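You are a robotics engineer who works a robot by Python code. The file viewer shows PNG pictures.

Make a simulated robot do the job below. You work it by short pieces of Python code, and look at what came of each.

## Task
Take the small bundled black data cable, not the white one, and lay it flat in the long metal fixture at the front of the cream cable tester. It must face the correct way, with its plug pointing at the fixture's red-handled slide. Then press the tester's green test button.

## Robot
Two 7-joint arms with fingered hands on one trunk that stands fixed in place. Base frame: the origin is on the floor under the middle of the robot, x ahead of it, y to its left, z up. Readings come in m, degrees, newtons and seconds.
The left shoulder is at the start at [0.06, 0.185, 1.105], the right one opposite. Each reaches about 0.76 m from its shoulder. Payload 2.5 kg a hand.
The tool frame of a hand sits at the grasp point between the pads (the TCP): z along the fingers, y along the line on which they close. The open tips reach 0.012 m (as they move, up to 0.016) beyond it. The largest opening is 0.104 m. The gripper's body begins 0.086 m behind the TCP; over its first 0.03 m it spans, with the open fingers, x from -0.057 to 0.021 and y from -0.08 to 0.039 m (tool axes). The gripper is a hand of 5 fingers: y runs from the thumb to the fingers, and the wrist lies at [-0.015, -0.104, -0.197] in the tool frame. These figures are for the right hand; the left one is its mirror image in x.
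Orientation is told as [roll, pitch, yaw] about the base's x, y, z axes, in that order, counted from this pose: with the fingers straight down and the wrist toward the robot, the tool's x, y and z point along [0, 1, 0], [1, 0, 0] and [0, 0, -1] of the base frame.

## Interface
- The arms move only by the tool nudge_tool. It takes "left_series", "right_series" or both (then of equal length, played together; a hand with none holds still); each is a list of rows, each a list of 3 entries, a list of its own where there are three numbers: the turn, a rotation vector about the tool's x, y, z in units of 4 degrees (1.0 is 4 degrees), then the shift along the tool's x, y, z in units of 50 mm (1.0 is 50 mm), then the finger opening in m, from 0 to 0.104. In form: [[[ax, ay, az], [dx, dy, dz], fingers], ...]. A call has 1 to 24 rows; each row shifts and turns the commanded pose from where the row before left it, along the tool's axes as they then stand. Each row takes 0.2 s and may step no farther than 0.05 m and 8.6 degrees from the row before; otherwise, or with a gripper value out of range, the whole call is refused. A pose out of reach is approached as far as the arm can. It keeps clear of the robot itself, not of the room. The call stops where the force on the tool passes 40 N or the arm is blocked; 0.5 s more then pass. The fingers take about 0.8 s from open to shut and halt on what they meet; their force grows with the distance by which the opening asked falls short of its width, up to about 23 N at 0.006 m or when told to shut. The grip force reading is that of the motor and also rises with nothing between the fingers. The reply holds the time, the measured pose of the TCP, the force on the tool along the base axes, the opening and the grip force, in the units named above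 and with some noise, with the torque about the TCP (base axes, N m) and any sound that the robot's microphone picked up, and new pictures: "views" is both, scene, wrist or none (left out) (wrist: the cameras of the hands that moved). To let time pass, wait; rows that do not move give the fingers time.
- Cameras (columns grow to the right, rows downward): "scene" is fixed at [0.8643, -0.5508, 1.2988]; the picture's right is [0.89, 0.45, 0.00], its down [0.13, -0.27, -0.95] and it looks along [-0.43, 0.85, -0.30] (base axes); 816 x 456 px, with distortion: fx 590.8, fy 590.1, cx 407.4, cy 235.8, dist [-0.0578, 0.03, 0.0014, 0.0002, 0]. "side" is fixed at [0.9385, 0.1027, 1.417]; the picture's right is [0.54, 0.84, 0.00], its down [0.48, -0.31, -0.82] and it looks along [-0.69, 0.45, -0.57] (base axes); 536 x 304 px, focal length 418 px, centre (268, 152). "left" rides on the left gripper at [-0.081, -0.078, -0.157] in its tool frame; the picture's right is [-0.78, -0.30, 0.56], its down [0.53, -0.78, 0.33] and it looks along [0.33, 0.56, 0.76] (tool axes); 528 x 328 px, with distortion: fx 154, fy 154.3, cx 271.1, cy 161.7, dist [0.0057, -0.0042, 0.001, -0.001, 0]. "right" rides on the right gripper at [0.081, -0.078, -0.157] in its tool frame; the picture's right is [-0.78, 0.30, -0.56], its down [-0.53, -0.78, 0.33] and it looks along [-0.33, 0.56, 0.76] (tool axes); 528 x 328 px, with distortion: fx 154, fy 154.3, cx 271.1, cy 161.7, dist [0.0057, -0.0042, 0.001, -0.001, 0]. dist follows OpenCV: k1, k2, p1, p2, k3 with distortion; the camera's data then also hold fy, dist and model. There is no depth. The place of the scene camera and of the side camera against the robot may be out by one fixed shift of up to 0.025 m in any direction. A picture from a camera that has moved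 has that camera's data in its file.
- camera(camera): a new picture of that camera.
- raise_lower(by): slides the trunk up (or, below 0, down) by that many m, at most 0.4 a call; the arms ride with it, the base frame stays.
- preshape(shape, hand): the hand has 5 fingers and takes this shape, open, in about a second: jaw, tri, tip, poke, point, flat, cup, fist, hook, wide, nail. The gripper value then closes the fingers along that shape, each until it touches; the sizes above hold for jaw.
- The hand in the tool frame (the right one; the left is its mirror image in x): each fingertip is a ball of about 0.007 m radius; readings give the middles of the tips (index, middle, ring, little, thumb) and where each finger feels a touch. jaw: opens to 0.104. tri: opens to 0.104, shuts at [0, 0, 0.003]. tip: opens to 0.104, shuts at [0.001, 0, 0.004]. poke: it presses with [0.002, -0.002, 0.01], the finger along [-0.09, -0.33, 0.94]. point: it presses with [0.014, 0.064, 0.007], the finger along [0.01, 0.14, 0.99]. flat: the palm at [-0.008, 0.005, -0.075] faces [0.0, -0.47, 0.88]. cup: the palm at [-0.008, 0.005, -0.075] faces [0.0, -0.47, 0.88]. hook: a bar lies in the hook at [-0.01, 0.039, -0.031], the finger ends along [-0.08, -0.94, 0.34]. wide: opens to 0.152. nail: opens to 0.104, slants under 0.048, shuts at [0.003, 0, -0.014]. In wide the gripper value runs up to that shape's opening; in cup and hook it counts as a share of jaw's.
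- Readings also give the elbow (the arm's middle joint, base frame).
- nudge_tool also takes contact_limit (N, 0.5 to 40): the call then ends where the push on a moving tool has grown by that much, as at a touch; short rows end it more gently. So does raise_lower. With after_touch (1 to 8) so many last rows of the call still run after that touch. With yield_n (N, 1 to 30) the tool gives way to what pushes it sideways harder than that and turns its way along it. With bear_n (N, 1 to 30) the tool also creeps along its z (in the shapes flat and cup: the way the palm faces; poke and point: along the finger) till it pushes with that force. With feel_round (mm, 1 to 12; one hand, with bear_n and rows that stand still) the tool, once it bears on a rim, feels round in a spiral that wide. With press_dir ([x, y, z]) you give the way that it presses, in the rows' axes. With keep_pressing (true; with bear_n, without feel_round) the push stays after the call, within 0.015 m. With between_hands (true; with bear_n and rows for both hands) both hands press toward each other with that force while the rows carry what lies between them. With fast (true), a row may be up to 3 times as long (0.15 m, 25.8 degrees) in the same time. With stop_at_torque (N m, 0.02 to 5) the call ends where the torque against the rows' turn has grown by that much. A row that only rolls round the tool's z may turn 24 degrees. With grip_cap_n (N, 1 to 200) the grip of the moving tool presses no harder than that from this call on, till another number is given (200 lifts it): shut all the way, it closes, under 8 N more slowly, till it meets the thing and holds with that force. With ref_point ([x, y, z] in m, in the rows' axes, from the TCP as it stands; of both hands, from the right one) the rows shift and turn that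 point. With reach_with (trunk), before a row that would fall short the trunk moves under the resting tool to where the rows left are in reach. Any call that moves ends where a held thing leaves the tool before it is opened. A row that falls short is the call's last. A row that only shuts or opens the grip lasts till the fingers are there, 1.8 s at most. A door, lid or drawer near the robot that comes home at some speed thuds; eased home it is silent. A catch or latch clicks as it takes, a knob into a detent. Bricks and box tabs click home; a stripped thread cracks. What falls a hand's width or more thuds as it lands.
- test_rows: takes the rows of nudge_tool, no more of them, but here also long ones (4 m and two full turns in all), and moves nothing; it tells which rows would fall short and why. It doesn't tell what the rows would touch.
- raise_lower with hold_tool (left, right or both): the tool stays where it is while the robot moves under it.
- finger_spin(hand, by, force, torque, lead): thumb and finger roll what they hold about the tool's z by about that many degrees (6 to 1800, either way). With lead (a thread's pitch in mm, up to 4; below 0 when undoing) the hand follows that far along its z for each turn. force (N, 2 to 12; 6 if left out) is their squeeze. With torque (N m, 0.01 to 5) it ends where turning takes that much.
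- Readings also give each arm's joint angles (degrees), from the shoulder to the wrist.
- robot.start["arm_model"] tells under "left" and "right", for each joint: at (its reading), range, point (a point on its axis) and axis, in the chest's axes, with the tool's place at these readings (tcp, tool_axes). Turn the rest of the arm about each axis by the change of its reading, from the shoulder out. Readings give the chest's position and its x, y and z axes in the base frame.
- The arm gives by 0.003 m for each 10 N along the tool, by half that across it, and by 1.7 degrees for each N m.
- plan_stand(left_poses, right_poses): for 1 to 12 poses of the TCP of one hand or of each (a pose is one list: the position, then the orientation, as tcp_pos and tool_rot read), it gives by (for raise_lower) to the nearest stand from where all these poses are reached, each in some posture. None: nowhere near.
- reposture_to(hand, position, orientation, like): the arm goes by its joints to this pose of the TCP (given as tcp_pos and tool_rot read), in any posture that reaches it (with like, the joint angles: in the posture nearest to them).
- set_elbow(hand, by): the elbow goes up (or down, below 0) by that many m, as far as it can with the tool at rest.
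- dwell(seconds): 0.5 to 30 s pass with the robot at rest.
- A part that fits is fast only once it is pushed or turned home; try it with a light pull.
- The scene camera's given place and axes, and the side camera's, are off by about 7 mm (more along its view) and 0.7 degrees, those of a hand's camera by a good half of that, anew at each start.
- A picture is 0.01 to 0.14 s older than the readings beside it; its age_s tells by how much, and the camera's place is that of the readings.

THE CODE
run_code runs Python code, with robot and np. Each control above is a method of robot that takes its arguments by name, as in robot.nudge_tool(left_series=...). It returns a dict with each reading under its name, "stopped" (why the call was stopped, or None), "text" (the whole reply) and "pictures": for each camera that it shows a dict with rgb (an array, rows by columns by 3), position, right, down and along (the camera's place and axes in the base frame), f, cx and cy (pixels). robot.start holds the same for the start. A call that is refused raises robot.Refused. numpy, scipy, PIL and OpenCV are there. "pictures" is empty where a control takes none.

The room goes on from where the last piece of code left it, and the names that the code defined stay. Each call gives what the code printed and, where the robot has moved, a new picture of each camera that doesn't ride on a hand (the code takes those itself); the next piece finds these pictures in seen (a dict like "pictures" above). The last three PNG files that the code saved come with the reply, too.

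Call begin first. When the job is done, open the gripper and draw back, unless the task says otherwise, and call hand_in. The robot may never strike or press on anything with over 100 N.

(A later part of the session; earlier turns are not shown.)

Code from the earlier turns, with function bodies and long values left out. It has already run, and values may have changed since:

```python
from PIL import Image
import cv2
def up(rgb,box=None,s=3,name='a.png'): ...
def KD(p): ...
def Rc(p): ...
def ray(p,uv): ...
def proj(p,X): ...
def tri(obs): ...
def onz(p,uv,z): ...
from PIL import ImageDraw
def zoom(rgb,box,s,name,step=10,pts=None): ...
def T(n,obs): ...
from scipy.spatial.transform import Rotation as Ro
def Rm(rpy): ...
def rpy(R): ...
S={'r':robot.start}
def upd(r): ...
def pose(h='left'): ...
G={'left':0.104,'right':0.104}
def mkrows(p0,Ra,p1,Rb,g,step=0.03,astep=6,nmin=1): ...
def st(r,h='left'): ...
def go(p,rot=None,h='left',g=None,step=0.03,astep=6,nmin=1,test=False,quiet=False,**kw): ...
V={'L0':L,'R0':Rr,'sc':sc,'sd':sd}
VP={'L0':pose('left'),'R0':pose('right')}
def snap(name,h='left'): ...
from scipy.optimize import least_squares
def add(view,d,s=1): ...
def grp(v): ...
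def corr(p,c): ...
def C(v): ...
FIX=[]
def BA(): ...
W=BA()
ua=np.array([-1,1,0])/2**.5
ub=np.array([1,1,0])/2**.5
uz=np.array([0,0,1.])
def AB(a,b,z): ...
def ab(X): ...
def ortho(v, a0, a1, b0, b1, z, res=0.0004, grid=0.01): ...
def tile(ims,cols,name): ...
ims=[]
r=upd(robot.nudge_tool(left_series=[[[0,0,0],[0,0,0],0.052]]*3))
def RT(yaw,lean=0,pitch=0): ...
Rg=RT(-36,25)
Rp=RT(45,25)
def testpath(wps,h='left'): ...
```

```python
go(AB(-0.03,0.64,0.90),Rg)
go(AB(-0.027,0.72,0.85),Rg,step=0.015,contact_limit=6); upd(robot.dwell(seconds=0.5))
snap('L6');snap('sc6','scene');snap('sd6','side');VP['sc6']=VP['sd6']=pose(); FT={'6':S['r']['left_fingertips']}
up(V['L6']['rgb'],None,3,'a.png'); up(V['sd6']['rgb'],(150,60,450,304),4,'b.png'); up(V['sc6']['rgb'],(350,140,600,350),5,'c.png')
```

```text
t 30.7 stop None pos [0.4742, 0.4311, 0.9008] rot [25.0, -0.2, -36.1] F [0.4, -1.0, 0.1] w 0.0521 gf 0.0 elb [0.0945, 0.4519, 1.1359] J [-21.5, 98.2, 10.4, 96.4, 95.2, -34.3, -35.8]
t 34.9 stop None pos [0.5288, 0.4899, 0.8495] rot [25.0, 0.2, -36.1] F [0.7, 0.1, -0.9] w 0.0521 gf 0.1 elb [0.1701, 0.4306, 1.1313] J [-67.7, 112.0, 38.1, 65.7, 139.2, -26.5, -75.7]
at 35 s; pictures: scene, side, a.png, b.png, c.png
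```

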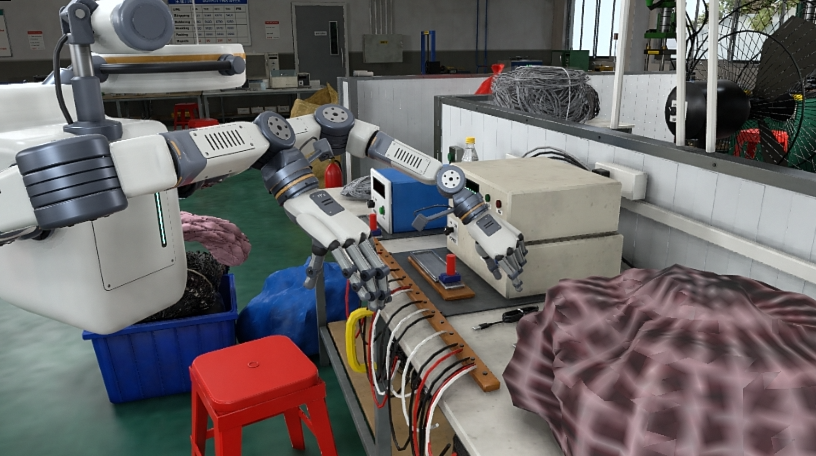

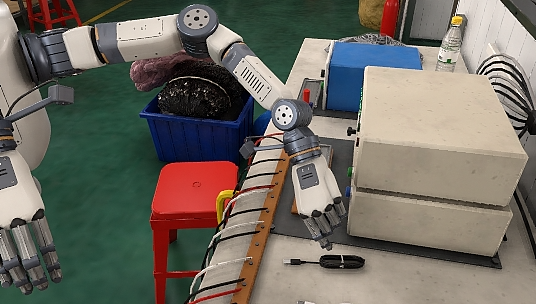

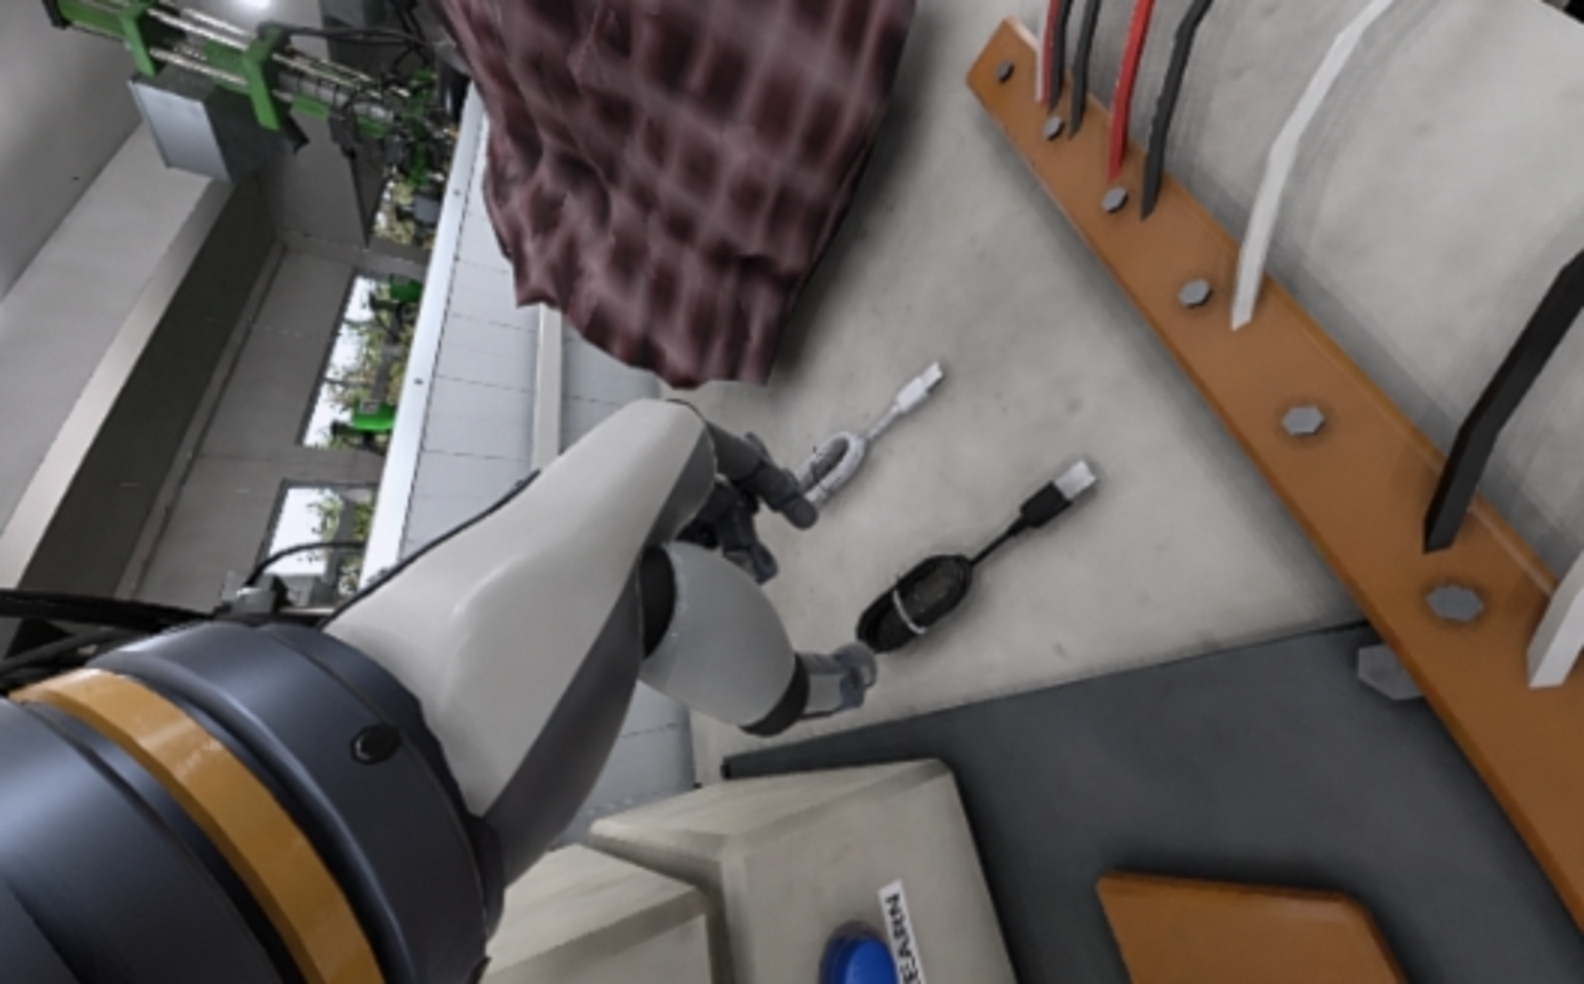

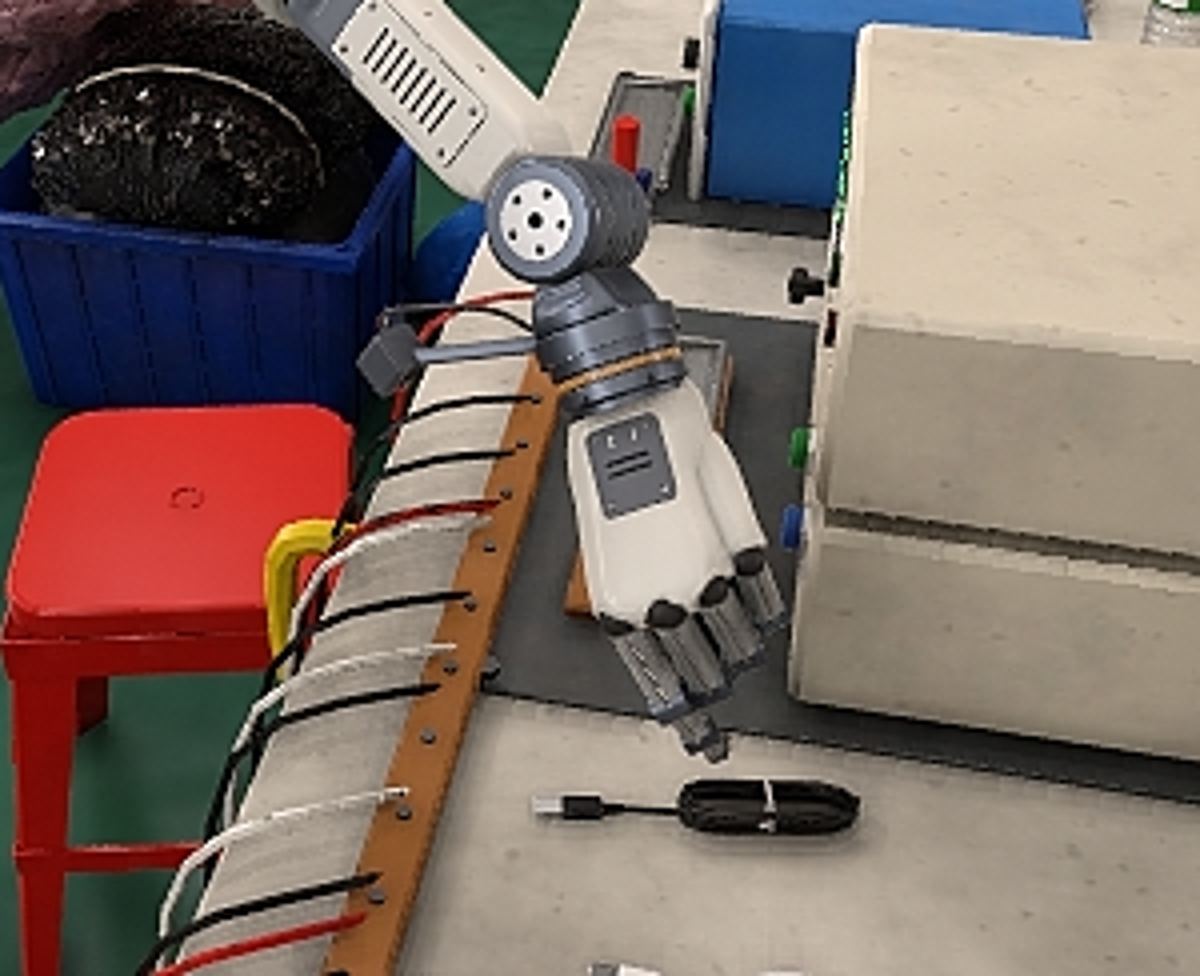

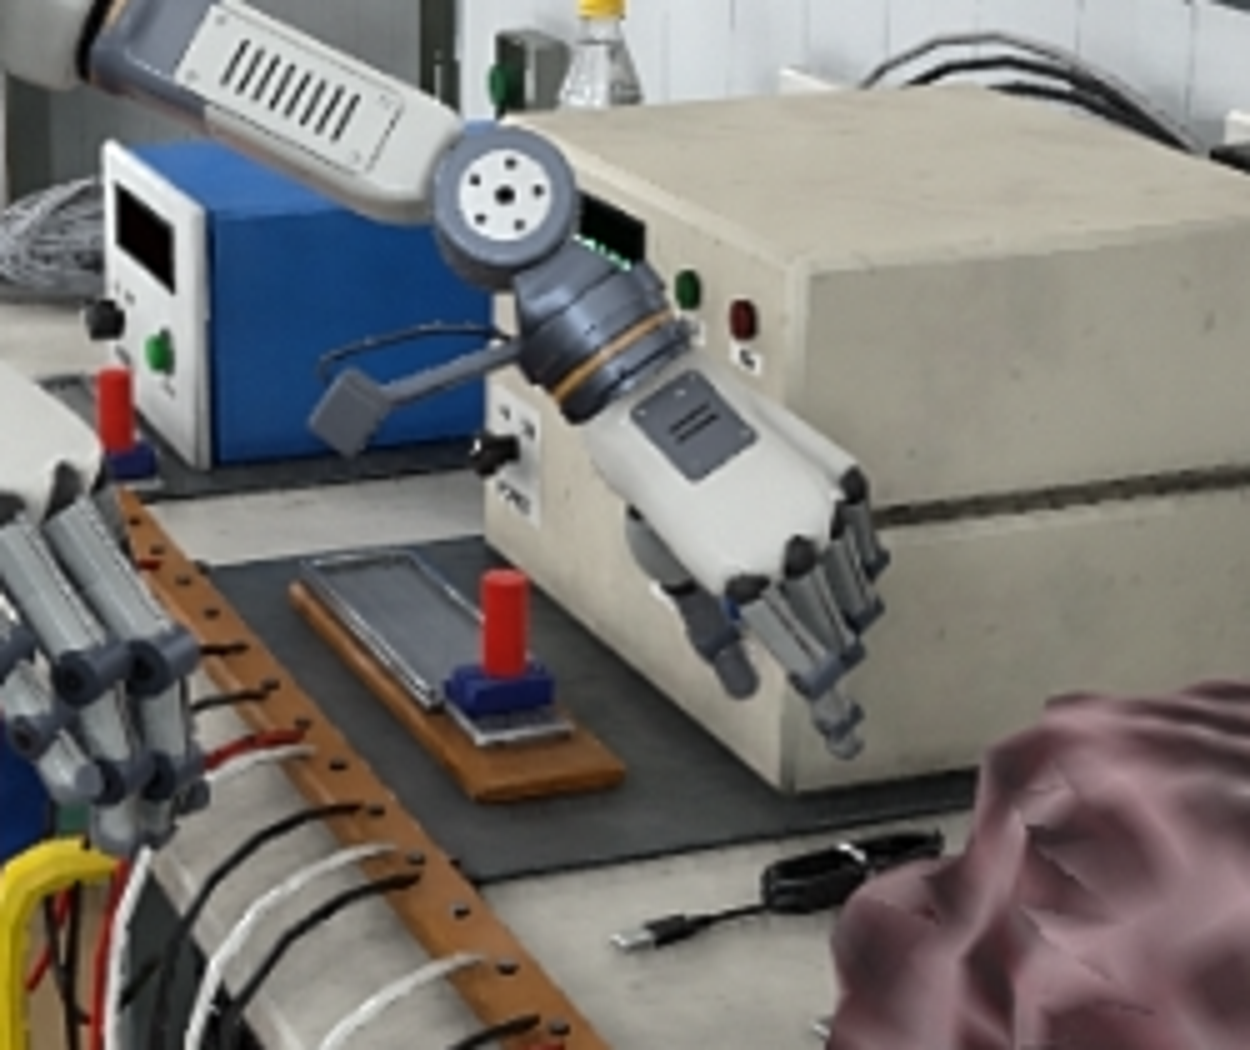

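```python
add('L6',dict(n0=(1005,71),n1=(1053,127),n2=(1114,199),n3=(1195,293),n4=(1303,420),n5=(1454,602),plug=(1090,469),wplug=(939,368),bnR=(1101,877),bnL=(1352,896),tie=(901,607),btail=(862,638)),3)
def tips(key):
    p,R=VP['L'+key]; return p+np.array(FT[key])@R.T
t=tips('6')
print(proj(C('L6'),t[[0,4]])*3+1, proj(C('sc6'),t[[0,4]]),proj(C('sd6'),t[[0,4]]))
print('plug pred',proj(C('L6'),W['plug'])*3+1)
FIX+= [('sc6',t[0],np.array([518.8,287.6]),0.8),('sc6',t[4],np.array([497.2,275.6]),0.8),('sd6',t[0],np.array([328.6,246.1]),0.8),('L6',t[0],np.array([803,514])/3-1/3,1.0),('L6',t[4],np.array([856,660])/3-1/3,1.5)]
W=BA()
for k in ['green','blue','red','tie','plug','btail','tbot','ttop','tbotL','tfR','tfL','tnL','bnL','bnR','n5']: print(k,ab(W[k]))
t=tips('6')
zoom(V['L6']['rgb'],(240,130,380,250),8,'a.png',pts=proj(C('L6'),t[[0,4]]))
zoom(V['sc6']['rgb'],(460,250,560,340),10,'b.png',pts=proj(C('sc6'),t[[0,4]]))
tile([ortho(v,-0.075,0.025,0.62,0.83,0.768,0.0003) for v in ['L1','L2','L6','L5','sd']],5,'c.png')
```

```text
[[798.77404723 514.24030177]
 [845.87642835 663.97073202]] [[517.44261934 286.40989708]
 [497.53488781 274.23490183]] [[327.76673834 244.38471183]
 [325.62851216 217.78918632]]
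plug pred [[1085.18465138  461.51092891]]
L [-3.5 -2.6  5.6] [ 0.3  -0.28  0.01]
R [ 2.1 -5.  -0.3] [-0.22 -0.2   0.04]
sc [-8.3 -2.   1.8] [ 0.81  0.89 -0.95]
sd [4.8 2.2 0.7] [ 0.06  0.42 -0.94]
rms 0.47500866805032477
{('tbot', 'L3'): array([-1.4, -0.6]), ('fix4', 'L6'): array([-0.6,  1.4]), ('fix2', 'sd6'): array([-1.2, -0.2])}
green [0.1683 0.7516 0.8476]
blue [0.099  0.7521 0.8477]
red [0.1483 0.6701 0.8497]
tie [-0.0218  0.7553  0.7771]
plug [-0.0414  0.6426  0.7665]
btail [-0.0152  0.7999  0.7718]
tbot [0.0537 0.7629 0.77  ]
ttop [0.0638 0.7638 1.0031]
tbotL [0.4022 0.7594 0.776 ]
tfR [0.3519 0.7008 0.7904]
tfL [0.3508 0.6414 0.7922]
tnL [0.1672 0.6409 0.7864]
bnL [0.0896 0.6353 0.7762]
bnR [0.0905 0.7033 0.7763]
n5 [0.0302 0.5845 0.7801]
at 35 s; pictures: a.png, b.png, c.png
```

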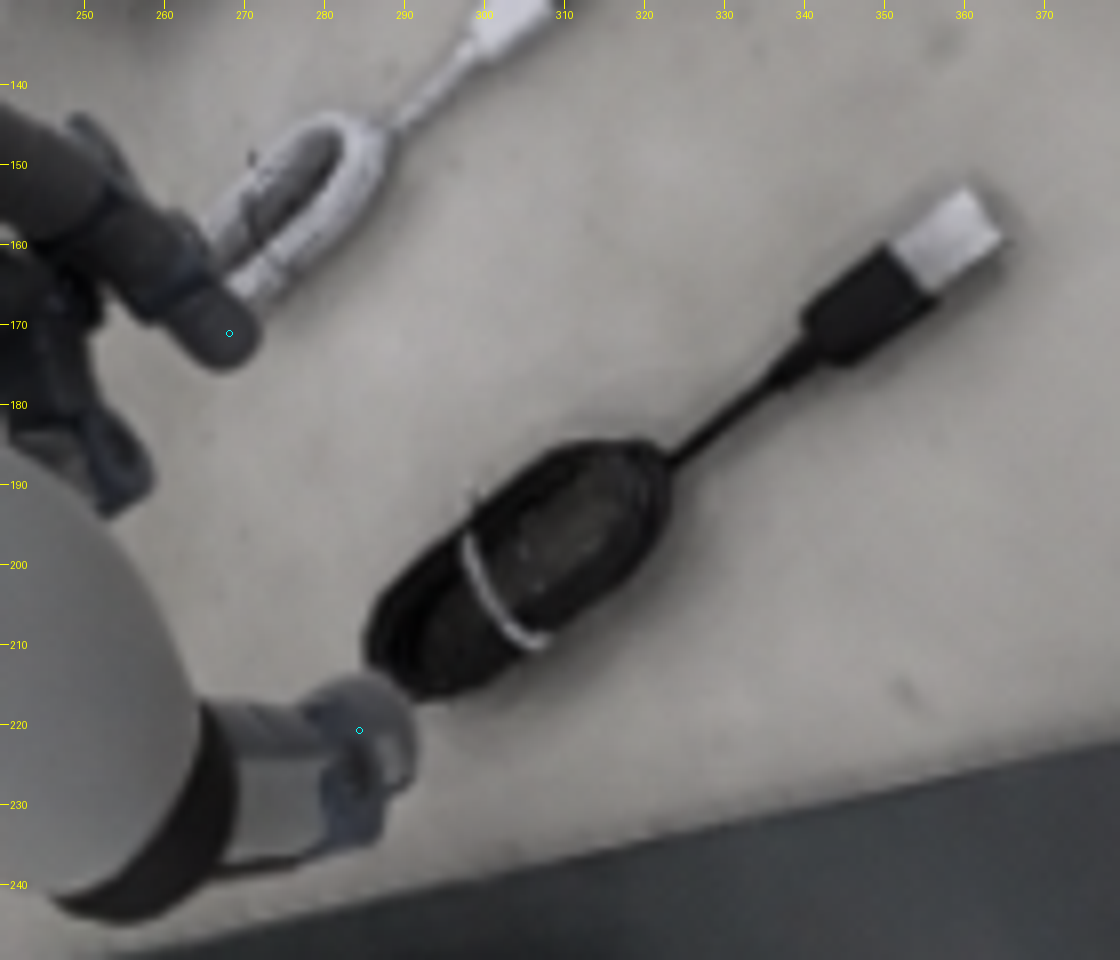

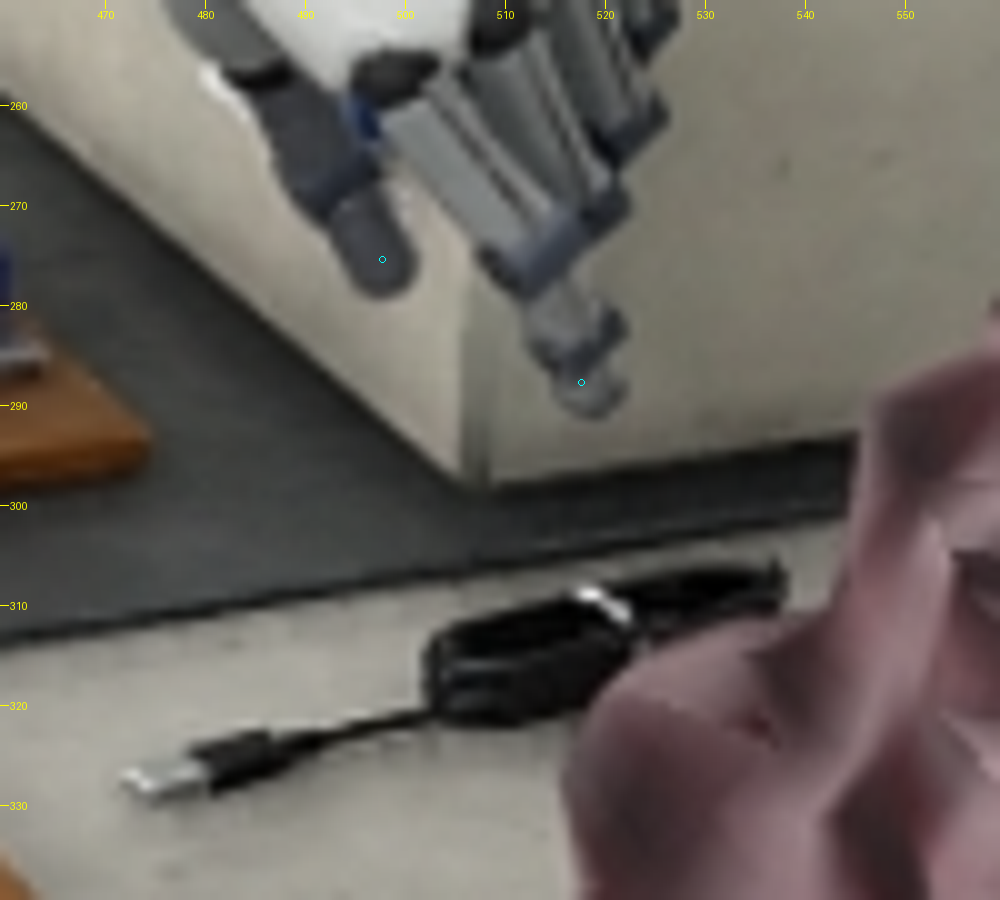

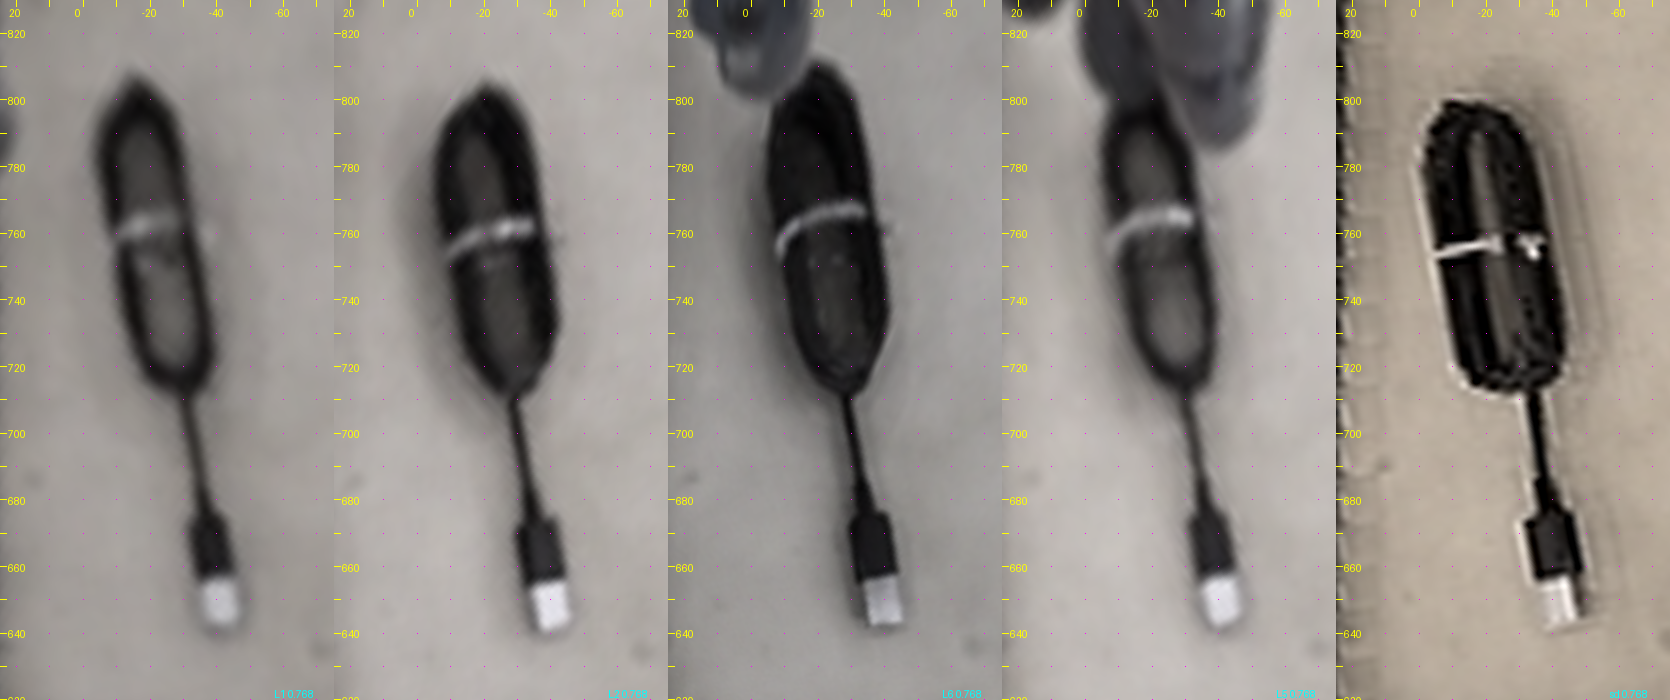

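```python
r=upd(robot.set_elbow(hand='left',by=-0.04)); st(r)
r=go(AB(-0.0237,0.7465,0.797),Rg,step=0.01,contact_limit=4); r=upd(robot.dwell(seconds=0.5)); print(ab(pose()[0]))
def look(key):
    snap('L'+key);snap('sc'+key,'scene');snap('sd'+key,'side');VP['sc'+key]=VP['sd'+key]=pose(); FT[key]=S['r']['left_fingertips']
look('7')
t=tips('7'); print([ab(x) for x in t[[0,4]]])
up(V['L7']['rgb'],(150,90,450,328),4,'a.png'); up(V['sd7']['rgb'],(230,130,420,304),6,'b.png'); up(V['sc7']['rgb'],(400,180,600,350),6,'c.png')
```

```text
t 36.0 stop None pos [0.5288, 0.49, 0.8496] rot [25.0, 0.2, -36.1] F [-0.1, -0.5, -0.5] w 0.0521 gf 0.0 elb [0.1701, 0.4306, 1.1313] J [-67.6, 112.0, 38.1, 65.7, 139.2, -26.4, -75.6]
t 37.0 stop None pos [0.531, 0.4956, 0.8349] rot [25.1, 0.2, -36.1] F [0.2, 0.6, 0.8] w 0.0521 gf 0.0 elb [0.1873, 0.4193, 1.1415] J [-67.7, 117.5, 27.3, 61.5, 163.7, -23.8, -92.8]
[-0.025   0.7259  0.835 ]
[array([-0.0571,  0.7323,  0.8311]), array([0.0087, 0.7219, 0.833 ])]
at 38 s; pictures: scene, side, a.png, b.png, c.png
```

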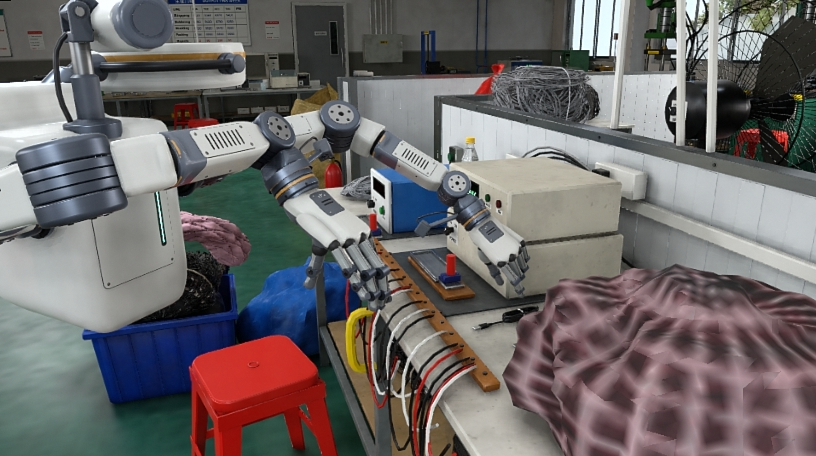

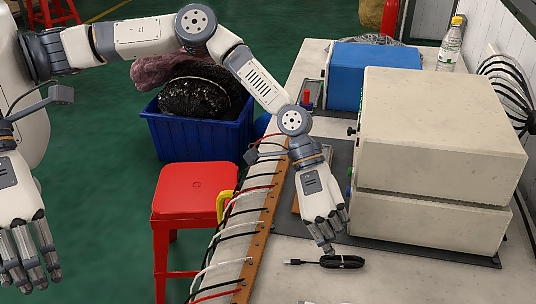

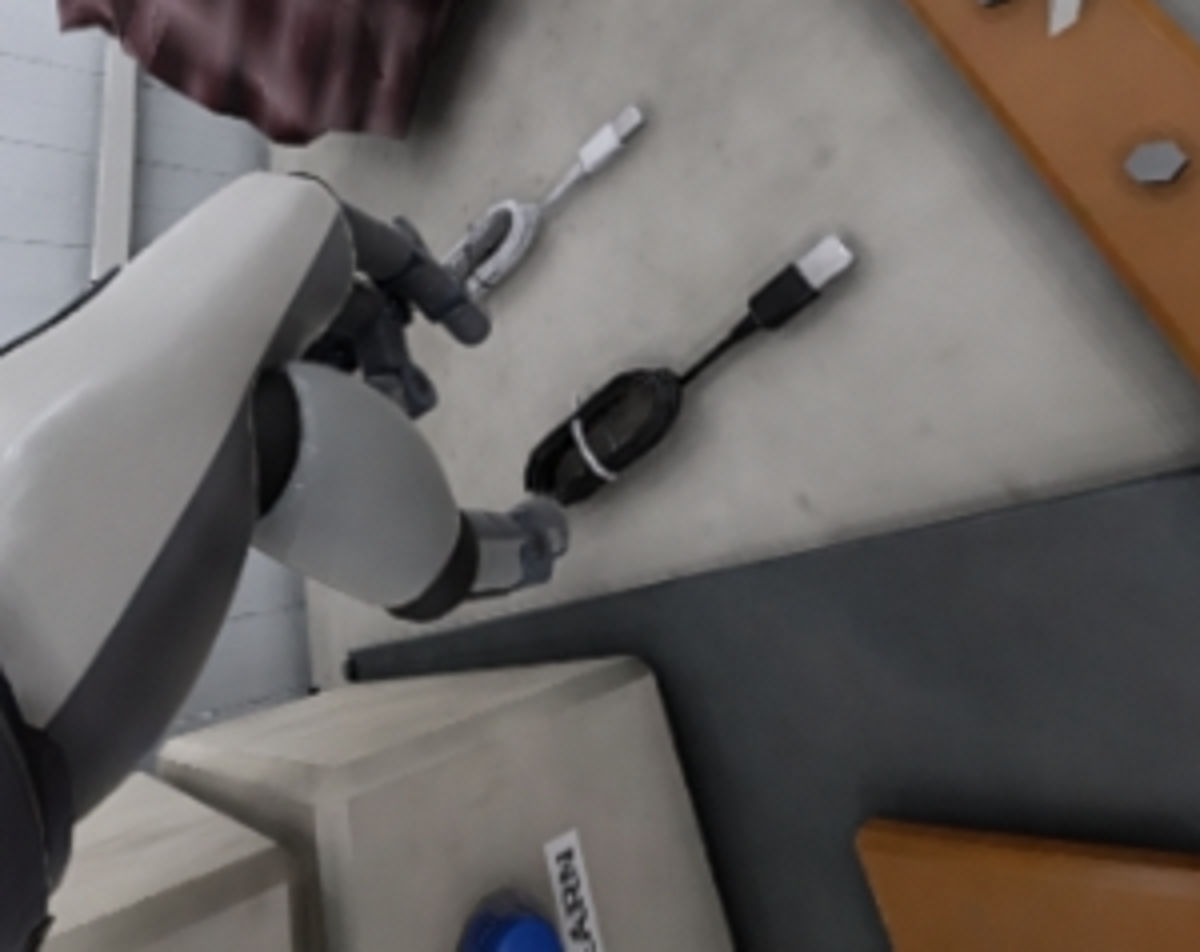

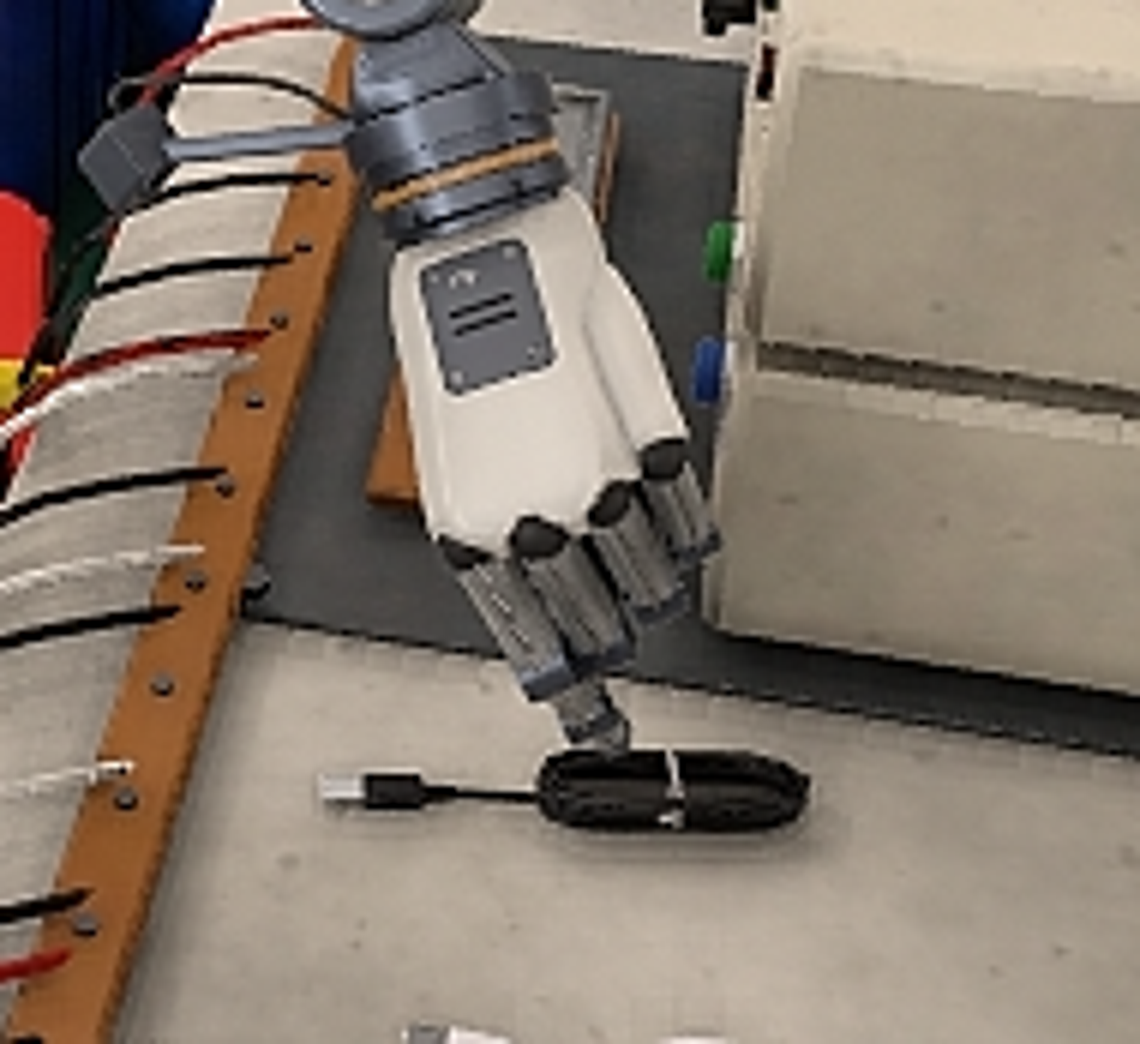

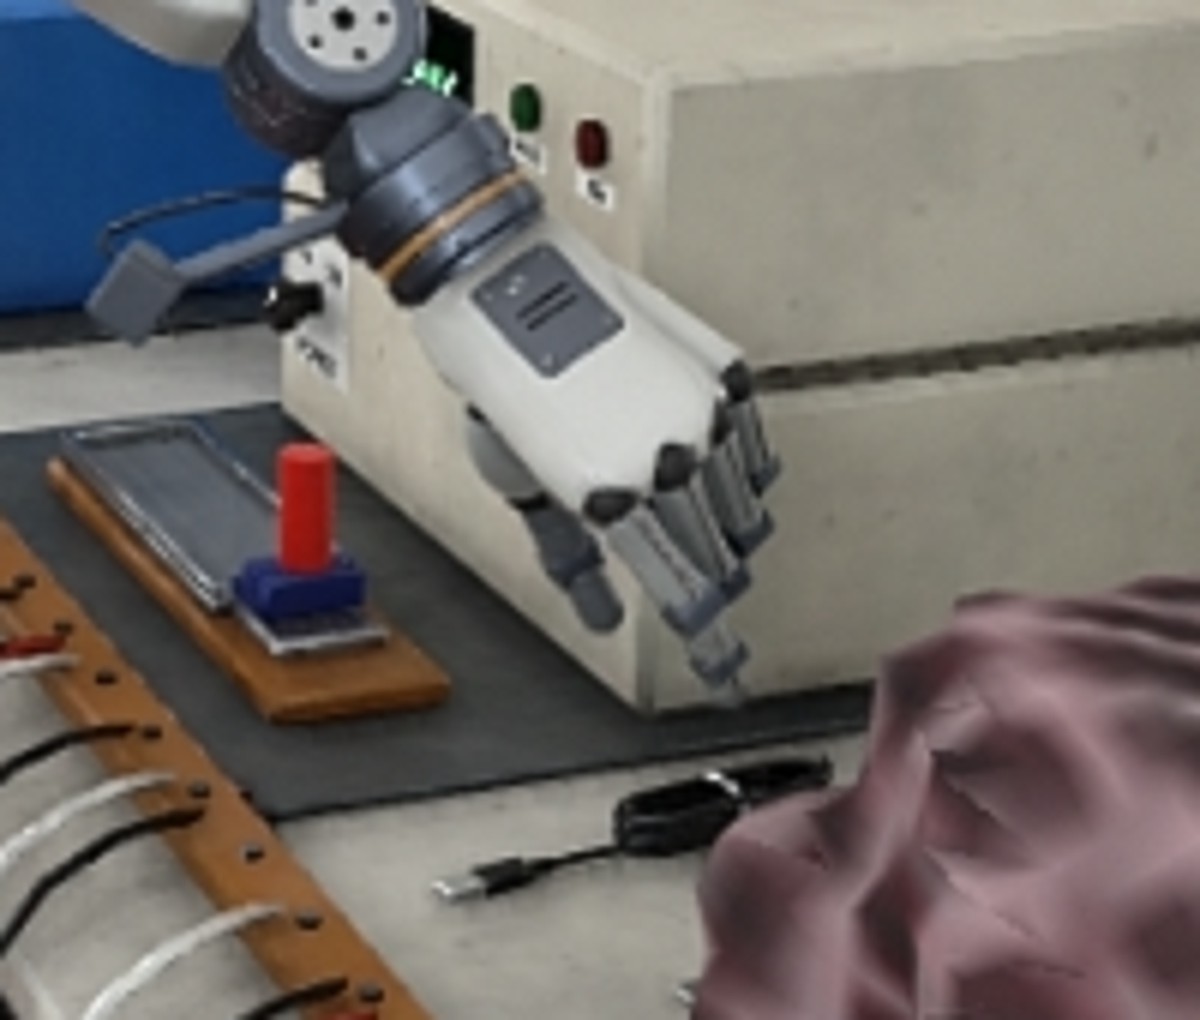

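```python
print(S['r']['text'])
AM=robot.start['arm_model']['left']
def FK(q,chest=None):
    if chest is None: chest=np.array(S['r']['chest position'])
    R=np.eye(3);t=np.zeros(3);pts=[]
    for i in range(7):
        a=np.array(AM['axis'][i]);a=a/np.linalg.norm(a);p=np.array(AM['point'][i])
        pts.append(R@p+t+chest)
        Ri=Ro.from_rotvec(a*np.radians(q[i]-AM['at'][i])).as_matrix()
        t=t+R@(p-Ri@p);R=R@Ri
    return R@np.array(AM['tcp'])+t+chest,R@np.array(AM['tool_axes']).T,np.array(pts)
q=np.array(S['r']['left_joint angles']);p,R,pts=FK(q);print(p,rpy(R),pose()[0],pts.round(3))
lo,hi=np.array(AM['range']).T
def IK(p,R,q0,dz=0,wq=1e-4,qref=None):
    ch=np.array(S['r']['chest position'])+[0,0,dz]
    qref=q0 if qref is None else qref
    def f(q):
        a,b,_=FK(q,ch); return np.r_[(a-p)*10,Ro.from_matrix(b@R.T).as_rotvec()*2,wq*(q-qref)]
    s=least_squares(f,np.clip(q0,lo+3,hi-3),bounds=(lo+2,hi-2))
    a,b,pts=FK(s.x,ch); return s.x,np.linalg.norm(a-p),pts
qn=np.array([-21.5,98.2,10.4,96.4,95.2,-34.3,-35.8])
for dz in [0,-0.05,-0.1,-0.15]:
  for nm,(p,R) in dict(here=pose(),pick=(AB(-0.0237,0.7465,0.775),Rg),place=(AB(0.285,0.67,0.795),Rp)).items():
    for q0 in [qn,np.array([10,60,10,70,70,-40,-10.])]:
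        s,e,pts=IK(p,R,q0,dz); print(dz,nm,s.round(0),round(e,4),'elb',ab(pts[3]))
```

```text
clock: 37.6
left_tcp_pos: [0.531, 0.4956, 0.835]
left_tool_rot: [25.1, 0.2, -36.1]
left_force: [0.2, 0.1, 0.6]
left_mean force: [-0.04, -0.48, 0.04]
left_ft_torque: [0.01, 0.03, 0.01]
left_gripper_width: 0.0521
left_grasp_force: 0.1
left_shape: tip
left_fingertips: [[-0.0004, 0.0327, 0.004], [0.0086, -0.004, -0.0472], [0.0244, -0.0078, -0.055], [0.037, -0.0079, -0.0618], [0.0002, -0.0339, 0.0024]]
left_joint angles: [-67.6, 117.5, 27.3, 61.6, 163.6, -23.8, -92.7]
left_elbow: [0.1897, 0.4196, 1.1429]
right_tcp_pos: [0.4395, 0.0565, 0.98]
right_tool_rot: [0.0, -0.1, 0.1]
right_force: [0.0, 0.2, 0.5]
right_mean force: [0.46, -0.27, 0.08]
right_ft_torque: [0.01, 0.0, 0.0]
right_gripper_width: 0.104
right_grasp_force: 0.0
right_shape: jaw
right_fingertips: [[0.0054, 0.0578, 0.0031], [-0.0108, 0.0588, 0.0039], [-0.0275, 0.059, -0.0001], [-0.042, 0.0565, -0.0185], [-0.0004, -0.0597, 0.0019]]
right_joint angles: [105.0, 11.5, -90.8, 102.6, -112.2, 89.7, -88.7]
right_elbow: [0.3201, -0.2157, 1.1756]
trunk travel left (down, up): [-0.5, 0.44]
chest position: [0.0007, 0.0012, 1.1074]
chest axes: [[1.0, 0.0, 0.0], [0.0, 1.0, 0.0], [0.0, 0.0, 1.0]]
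[0.53245387 0.49591638 0.83505558] [ 25.12440621   0.19132367 -36.04981169] [0.531  0.4956 0.835 ] [[0.061 0.127 1.107]
 [0.061 0.186 1.107]
 [0.095 0.258 1.122]
 [0.19  0.421 1.142]
 [0.26  0.459 1.109]
 [0.407 0.5   1.02 ]
 [0.445 0.496 0.98 ]]
0 here [-64. 117.  24.  65. 162. -22. -91.] 0.0042 elb [0.1673 0.4305 1.1482]
0 here [ 34.  56. -10.  62.  70. -60. -66.] 0.0 elb [0.1715 0.4039 0.9896]
0 pick [ 42.  50. -19.  42.  78. -52. -81.] 0.0 elb [0.1396 0.4119 0.9874]
0 pick [ 40.  47.  -9.  42.  70. -55. -82.] 0.0 elb [0.1313 0.4089 0.9786]
0 place [ -8. 104. -42.  81.  50. -33.  67.] 0.0 elb [0.2612 0.3778 1.1552]
0 place [-21.  56.  36.  81.  23. -66.  15.] 0.0 elb [0.2763 0.3122 0.9689]
-0.05 here [-62. 111.  39.  65. 133. -32. -71.] 0.0 elb [0.1899 0.423  1.0942]
-0.05 here [ 39.  58. -10.  65.  70. -66. -62.] 0.0 elb [0.1737 0.4114 0.9574]
-0.05 pick [-64. 119.  22.  64. 162. -19. -89.] 0.0198 elb [0.1618 0.4317 1.1002]
-0.05 pick [ 41.  51. -10.  50.  69. -60. -74.] 0.0 elb [0.1459 0.4129 0.9424]
-0.05 place [  0. 111. -48.  85.  59. -34.  60.] 0.0 elb [0.261  0.3658 1.1415]
-0.05 place [-20.  57.  43.  85.  25. -74.  10.] 0.0 elb [0.2767 0.318  0.9255]
-0.1 here [-52. 112.  35.  66. 130. -39. -66.] 0.0 elb [0.1947 0.4175 1.063 ]
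-0.1 here [ 47.  59. -11.  66.  68. -74. -60.] 0.0 elb [0.1685 0.4201 0.9257]
-0.1 pick [-64. 120.  27.  55. 162. -31. -90.] 0.001 elb [0.1568 0.4326 1.0531]
-0.1 pick [ 46.  54. -11.  55.  68. -66. -69.] 0.0 elb [0.1511 0.4192 0.9095]
-0.1 place [  3. 119. -48.  87.  70. -34.  51.] 0.0 elb [0.2563 0.3522 1.1244]
-0.1 place [-16.  60.  48.  87.  26. -82.   5.] 0.0 elb [0.2743 0.3297 0.8857]
-0.15 here [-44. 113.  34.  64. 128. -46. -64.] 0.0 elb [0.1939 0.4132 1.0301]
-0.15 here [ 58.  59. -13.  64.  66. -81. -59.] 0.0 elb [0.1564 0.4295 0.8964]
-0.15 pick [-62. 115.  42.  56. 137. -40. -74.] 0.0 elb [0.1748 0.4271 1.0033]
-0.15 pick [ 53.  56. -13.  56.  66. -73. -67.] 0.0 elb [0.1485 0.4267 0.879 ]
-0.15 place [  3. 126. -48.  87.  84. -34.  42.] 0.0 elb [0.244  0.3391 1.1062]
-0.15 place [-11.  64.  50.  87.  27. -89.   1.] 0.0 elb [0.2702 0.3454 0.8515]
at 38 s; pictures: none, as the robot has not moved
```

```python
r=go(AB(-0.03,0.68,0.88),Rg,step=0.02)
r=go(AB(-0.03,0.61,0.92),Rg,step=0.02)
r=upd(robot.set_elbow(hand='left',by=-0.15)); st(r); print(r['text'][-400:])
q=np.array(r['left_joint angles']); s,e,pts=IK(*pose(),np.array([34,56,-10,62,70,-60,-66.])); print(s,e,ab(pts[3]))
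for k in np.linspace(0,1,6): p,R,_=FK(q+(s-q)*k); print(ab(p),rpy(R).round(0))
```

```text
t 38.8 stop None pos [0.5022, 0.459, 0.8814] rot [25.2, 0.2, -35.5] F [-0.3, -0.8, 0.4] w 0.0521 gf 0.0 elb [0.1441, 0.4301, 1.1814] J [-39.0, 113.5, 9.0, 83.4, 132.8, -19.7, -61.8]
t 40.0 stop None pos [0.4501, 0.4106, 0.9196] rot [24.8, -0.2, -36.0] F [-0.6, 0.0, -0.7] w 0.0521 gf 0.0 elb [0.107, 0.4157, 1.2417] J [-10.6, 123.1, -18.4, 105.8, 127.5, -12.1, -47.8]
t 43.1 stop None pos [0.4504, 0.411, 0.9197] rot [24.6, -0.1, -36.0] F [0.1, -1.4, -0.2] w 0.0521 gf 0.2 elb [0.07, 0.4551, 1.115] J [36.1, 94.0, -37.7, 105.4, 86.8, -44.4, -28.8]
 0.0578, 0.0031], [-0.0108, 0.0588, 0.0039], [-0.0275, 0.059, -0.0001], [-0.042, 0.0565, -0.0185], [-0.0004, -0.0597, 0.0019]]
right_joint angles: [105.9, 11.5, -90.1, 102.2, -111.1, 90.1, -89.3]
right_elbow: [0.3185, -0.2191, 1.1727]
trunk travel left (down, up): [-0.499, 0.441]
chest position: [-0.0006, 0.0008, 1.1003]
chest axes: [[1.0, 0.0, -0.0001], [0.0, 1.0, -0.0002], [0.0001, 0.0002, 1.0]]
[  9.89773138  59.08934113  17.66137554 105.53553727  64.73351164
 -79.20556731 -38.65544152] 3.1717603554512654e-06 [0.2259 0.3689 0.9721]
[-0.028   0.6101  0.9202] [ 25.  -0. -36.]
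[-0.055   0.6049  0.9266] [ 26.   1. -40.]
[-0.0695  0.6024  0.9323] [ 27.   1. -43.]
[-0.0702  0.6033  0.9348] [ 28.   0. -43.]
[-0.0563  0.6065  0.9314] [ 27.  -0. -40.]
[-0.0279  0.6091  0.9197] [ 25.  -0. -36.]
at 43 s; pictures: scene, side
```

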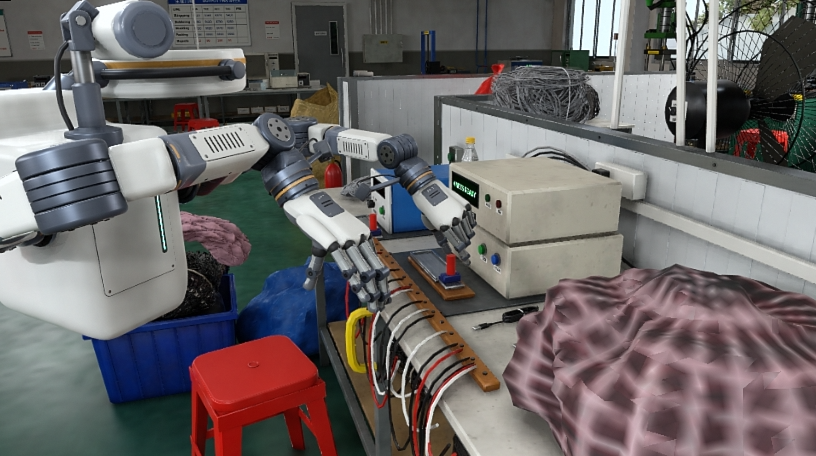

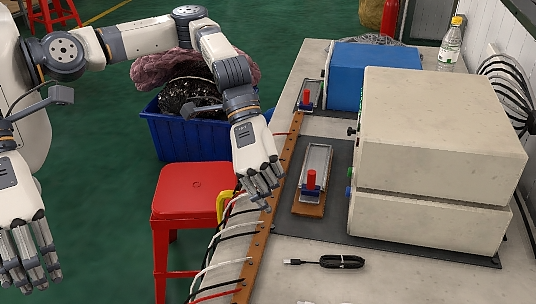

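```python
r=upd(robot.raise_lower(by=-0.05,hold_tool='both')); st(r)
r=upd(robot.set_elbow(hand='left',by=-0.10)); st(r)
r=go(AB(-0.027,0.70,0.87),Rg,step=0.02)
r=go(AB(-0.025,0.735,0.83),Rg,step=0.012,contact_limit=5); print(ab(pose()[0]),r['chest position'])
```

```text
t 44.6 stop None pos [0.4526, 0.4108, 0.9195] rot [24.8, -0.1, -36.0] F [0.1, 0.2, -0.4] w 0.0521 gf 0.1 elb [0.0727, 0.4559, 1.0679] J [40.1, 92.8, -31.6, 104.4, 89.1, -54.4, -30.0]
t 47.9 stop None pos [0.4508, 0.4102, 0.9174] rot [24.7, 0.1, -36.0] F [-0.6, 0.2, -1.9] w 0.0521 gf 0.1 elb [0.0723, 0.4512, 1.0519] J [58.8, 91.4, -47.2, 104.0, 88.5, -57.9, -30.2]
t 49.5 stop None pos [0.5152, 0.4763, 0.8719] rot [24.9, -0.4, -36.0] F [-1.2, 0.9, 0.4] w 0.0521 gf 0.1 elb [0.1328, 0.4456, 1.0229] J [57.5, 76.3, -47.5, 75.7, 89.6, -55.5, -50.9]
t 52.1 stop None pos [0.5378, 0.5026, 0.8298] rot [25.2, 0.1, -36.0] F [-0.2, -0.9, -0.7] w 0.0521 gf 0.0 elb [0.161, 0.4317, 1.0012] J [56.9, 68.3, -47.3, 60.7, 90.6, -53.2, -62.2]
[-0.0249  0.7357  0.8298] [0.0006, -0.0001, 1.053]
at 52 s; pictures: scene, side
```

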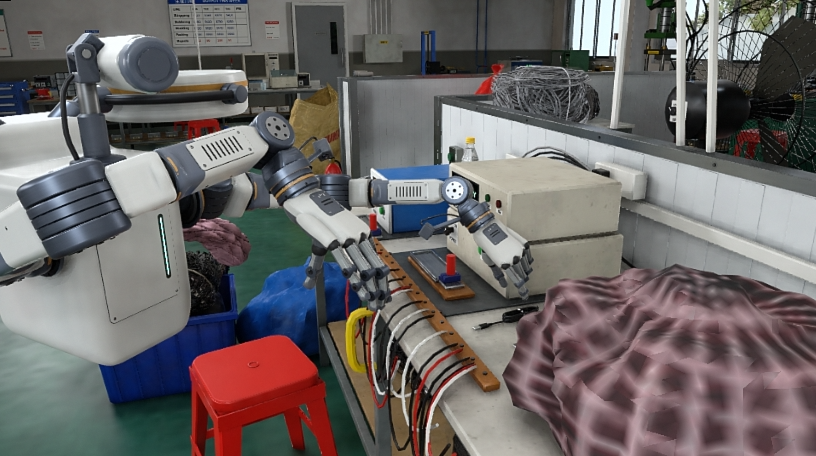

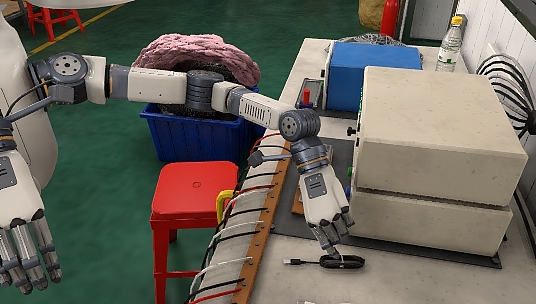

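```python
r=go(AB(-0.0237,0.7465,0.795),Rg,step=0.008,contact_limit=4); r=upd(robot.dwell(seconds=0.5)); print(ab(pose()[0]))
look('8')
t=tips('8'); print([ab(x) for x in t[[0,4]]])
up(V['L8']['rgb'],(150,90,450,328),4,'a.png'); up(V['sd8']['rgb'],(230,130,420,304),6,'b.png')
tile([ortho(v,-0.075,0.025,0.62,0.83,0.768,0.0003) for v in ['L6','L7','L8']],3,'c.png')
```

```text
t 53.9 stop None pos [0.544, 0.5109, 0.7943] rot [25.2, 0.1, -36.0] F [-0.1, 0.5, -0.5] w 0.0521 gf 0.1 elb [0.1764, 0.4208, 0.9892] J [55.1, 63.7, -46.5, 52.3, 92.4, -50.7, -69.3]
[-0.0252  0.7463  0.7947]
[array([-0.0573,  0.7527,  0.7909]), array([0.0085, 0.7422, 0.7927])]
at 54 s; pictures: scene, side, a.png, b.png, c.png
```

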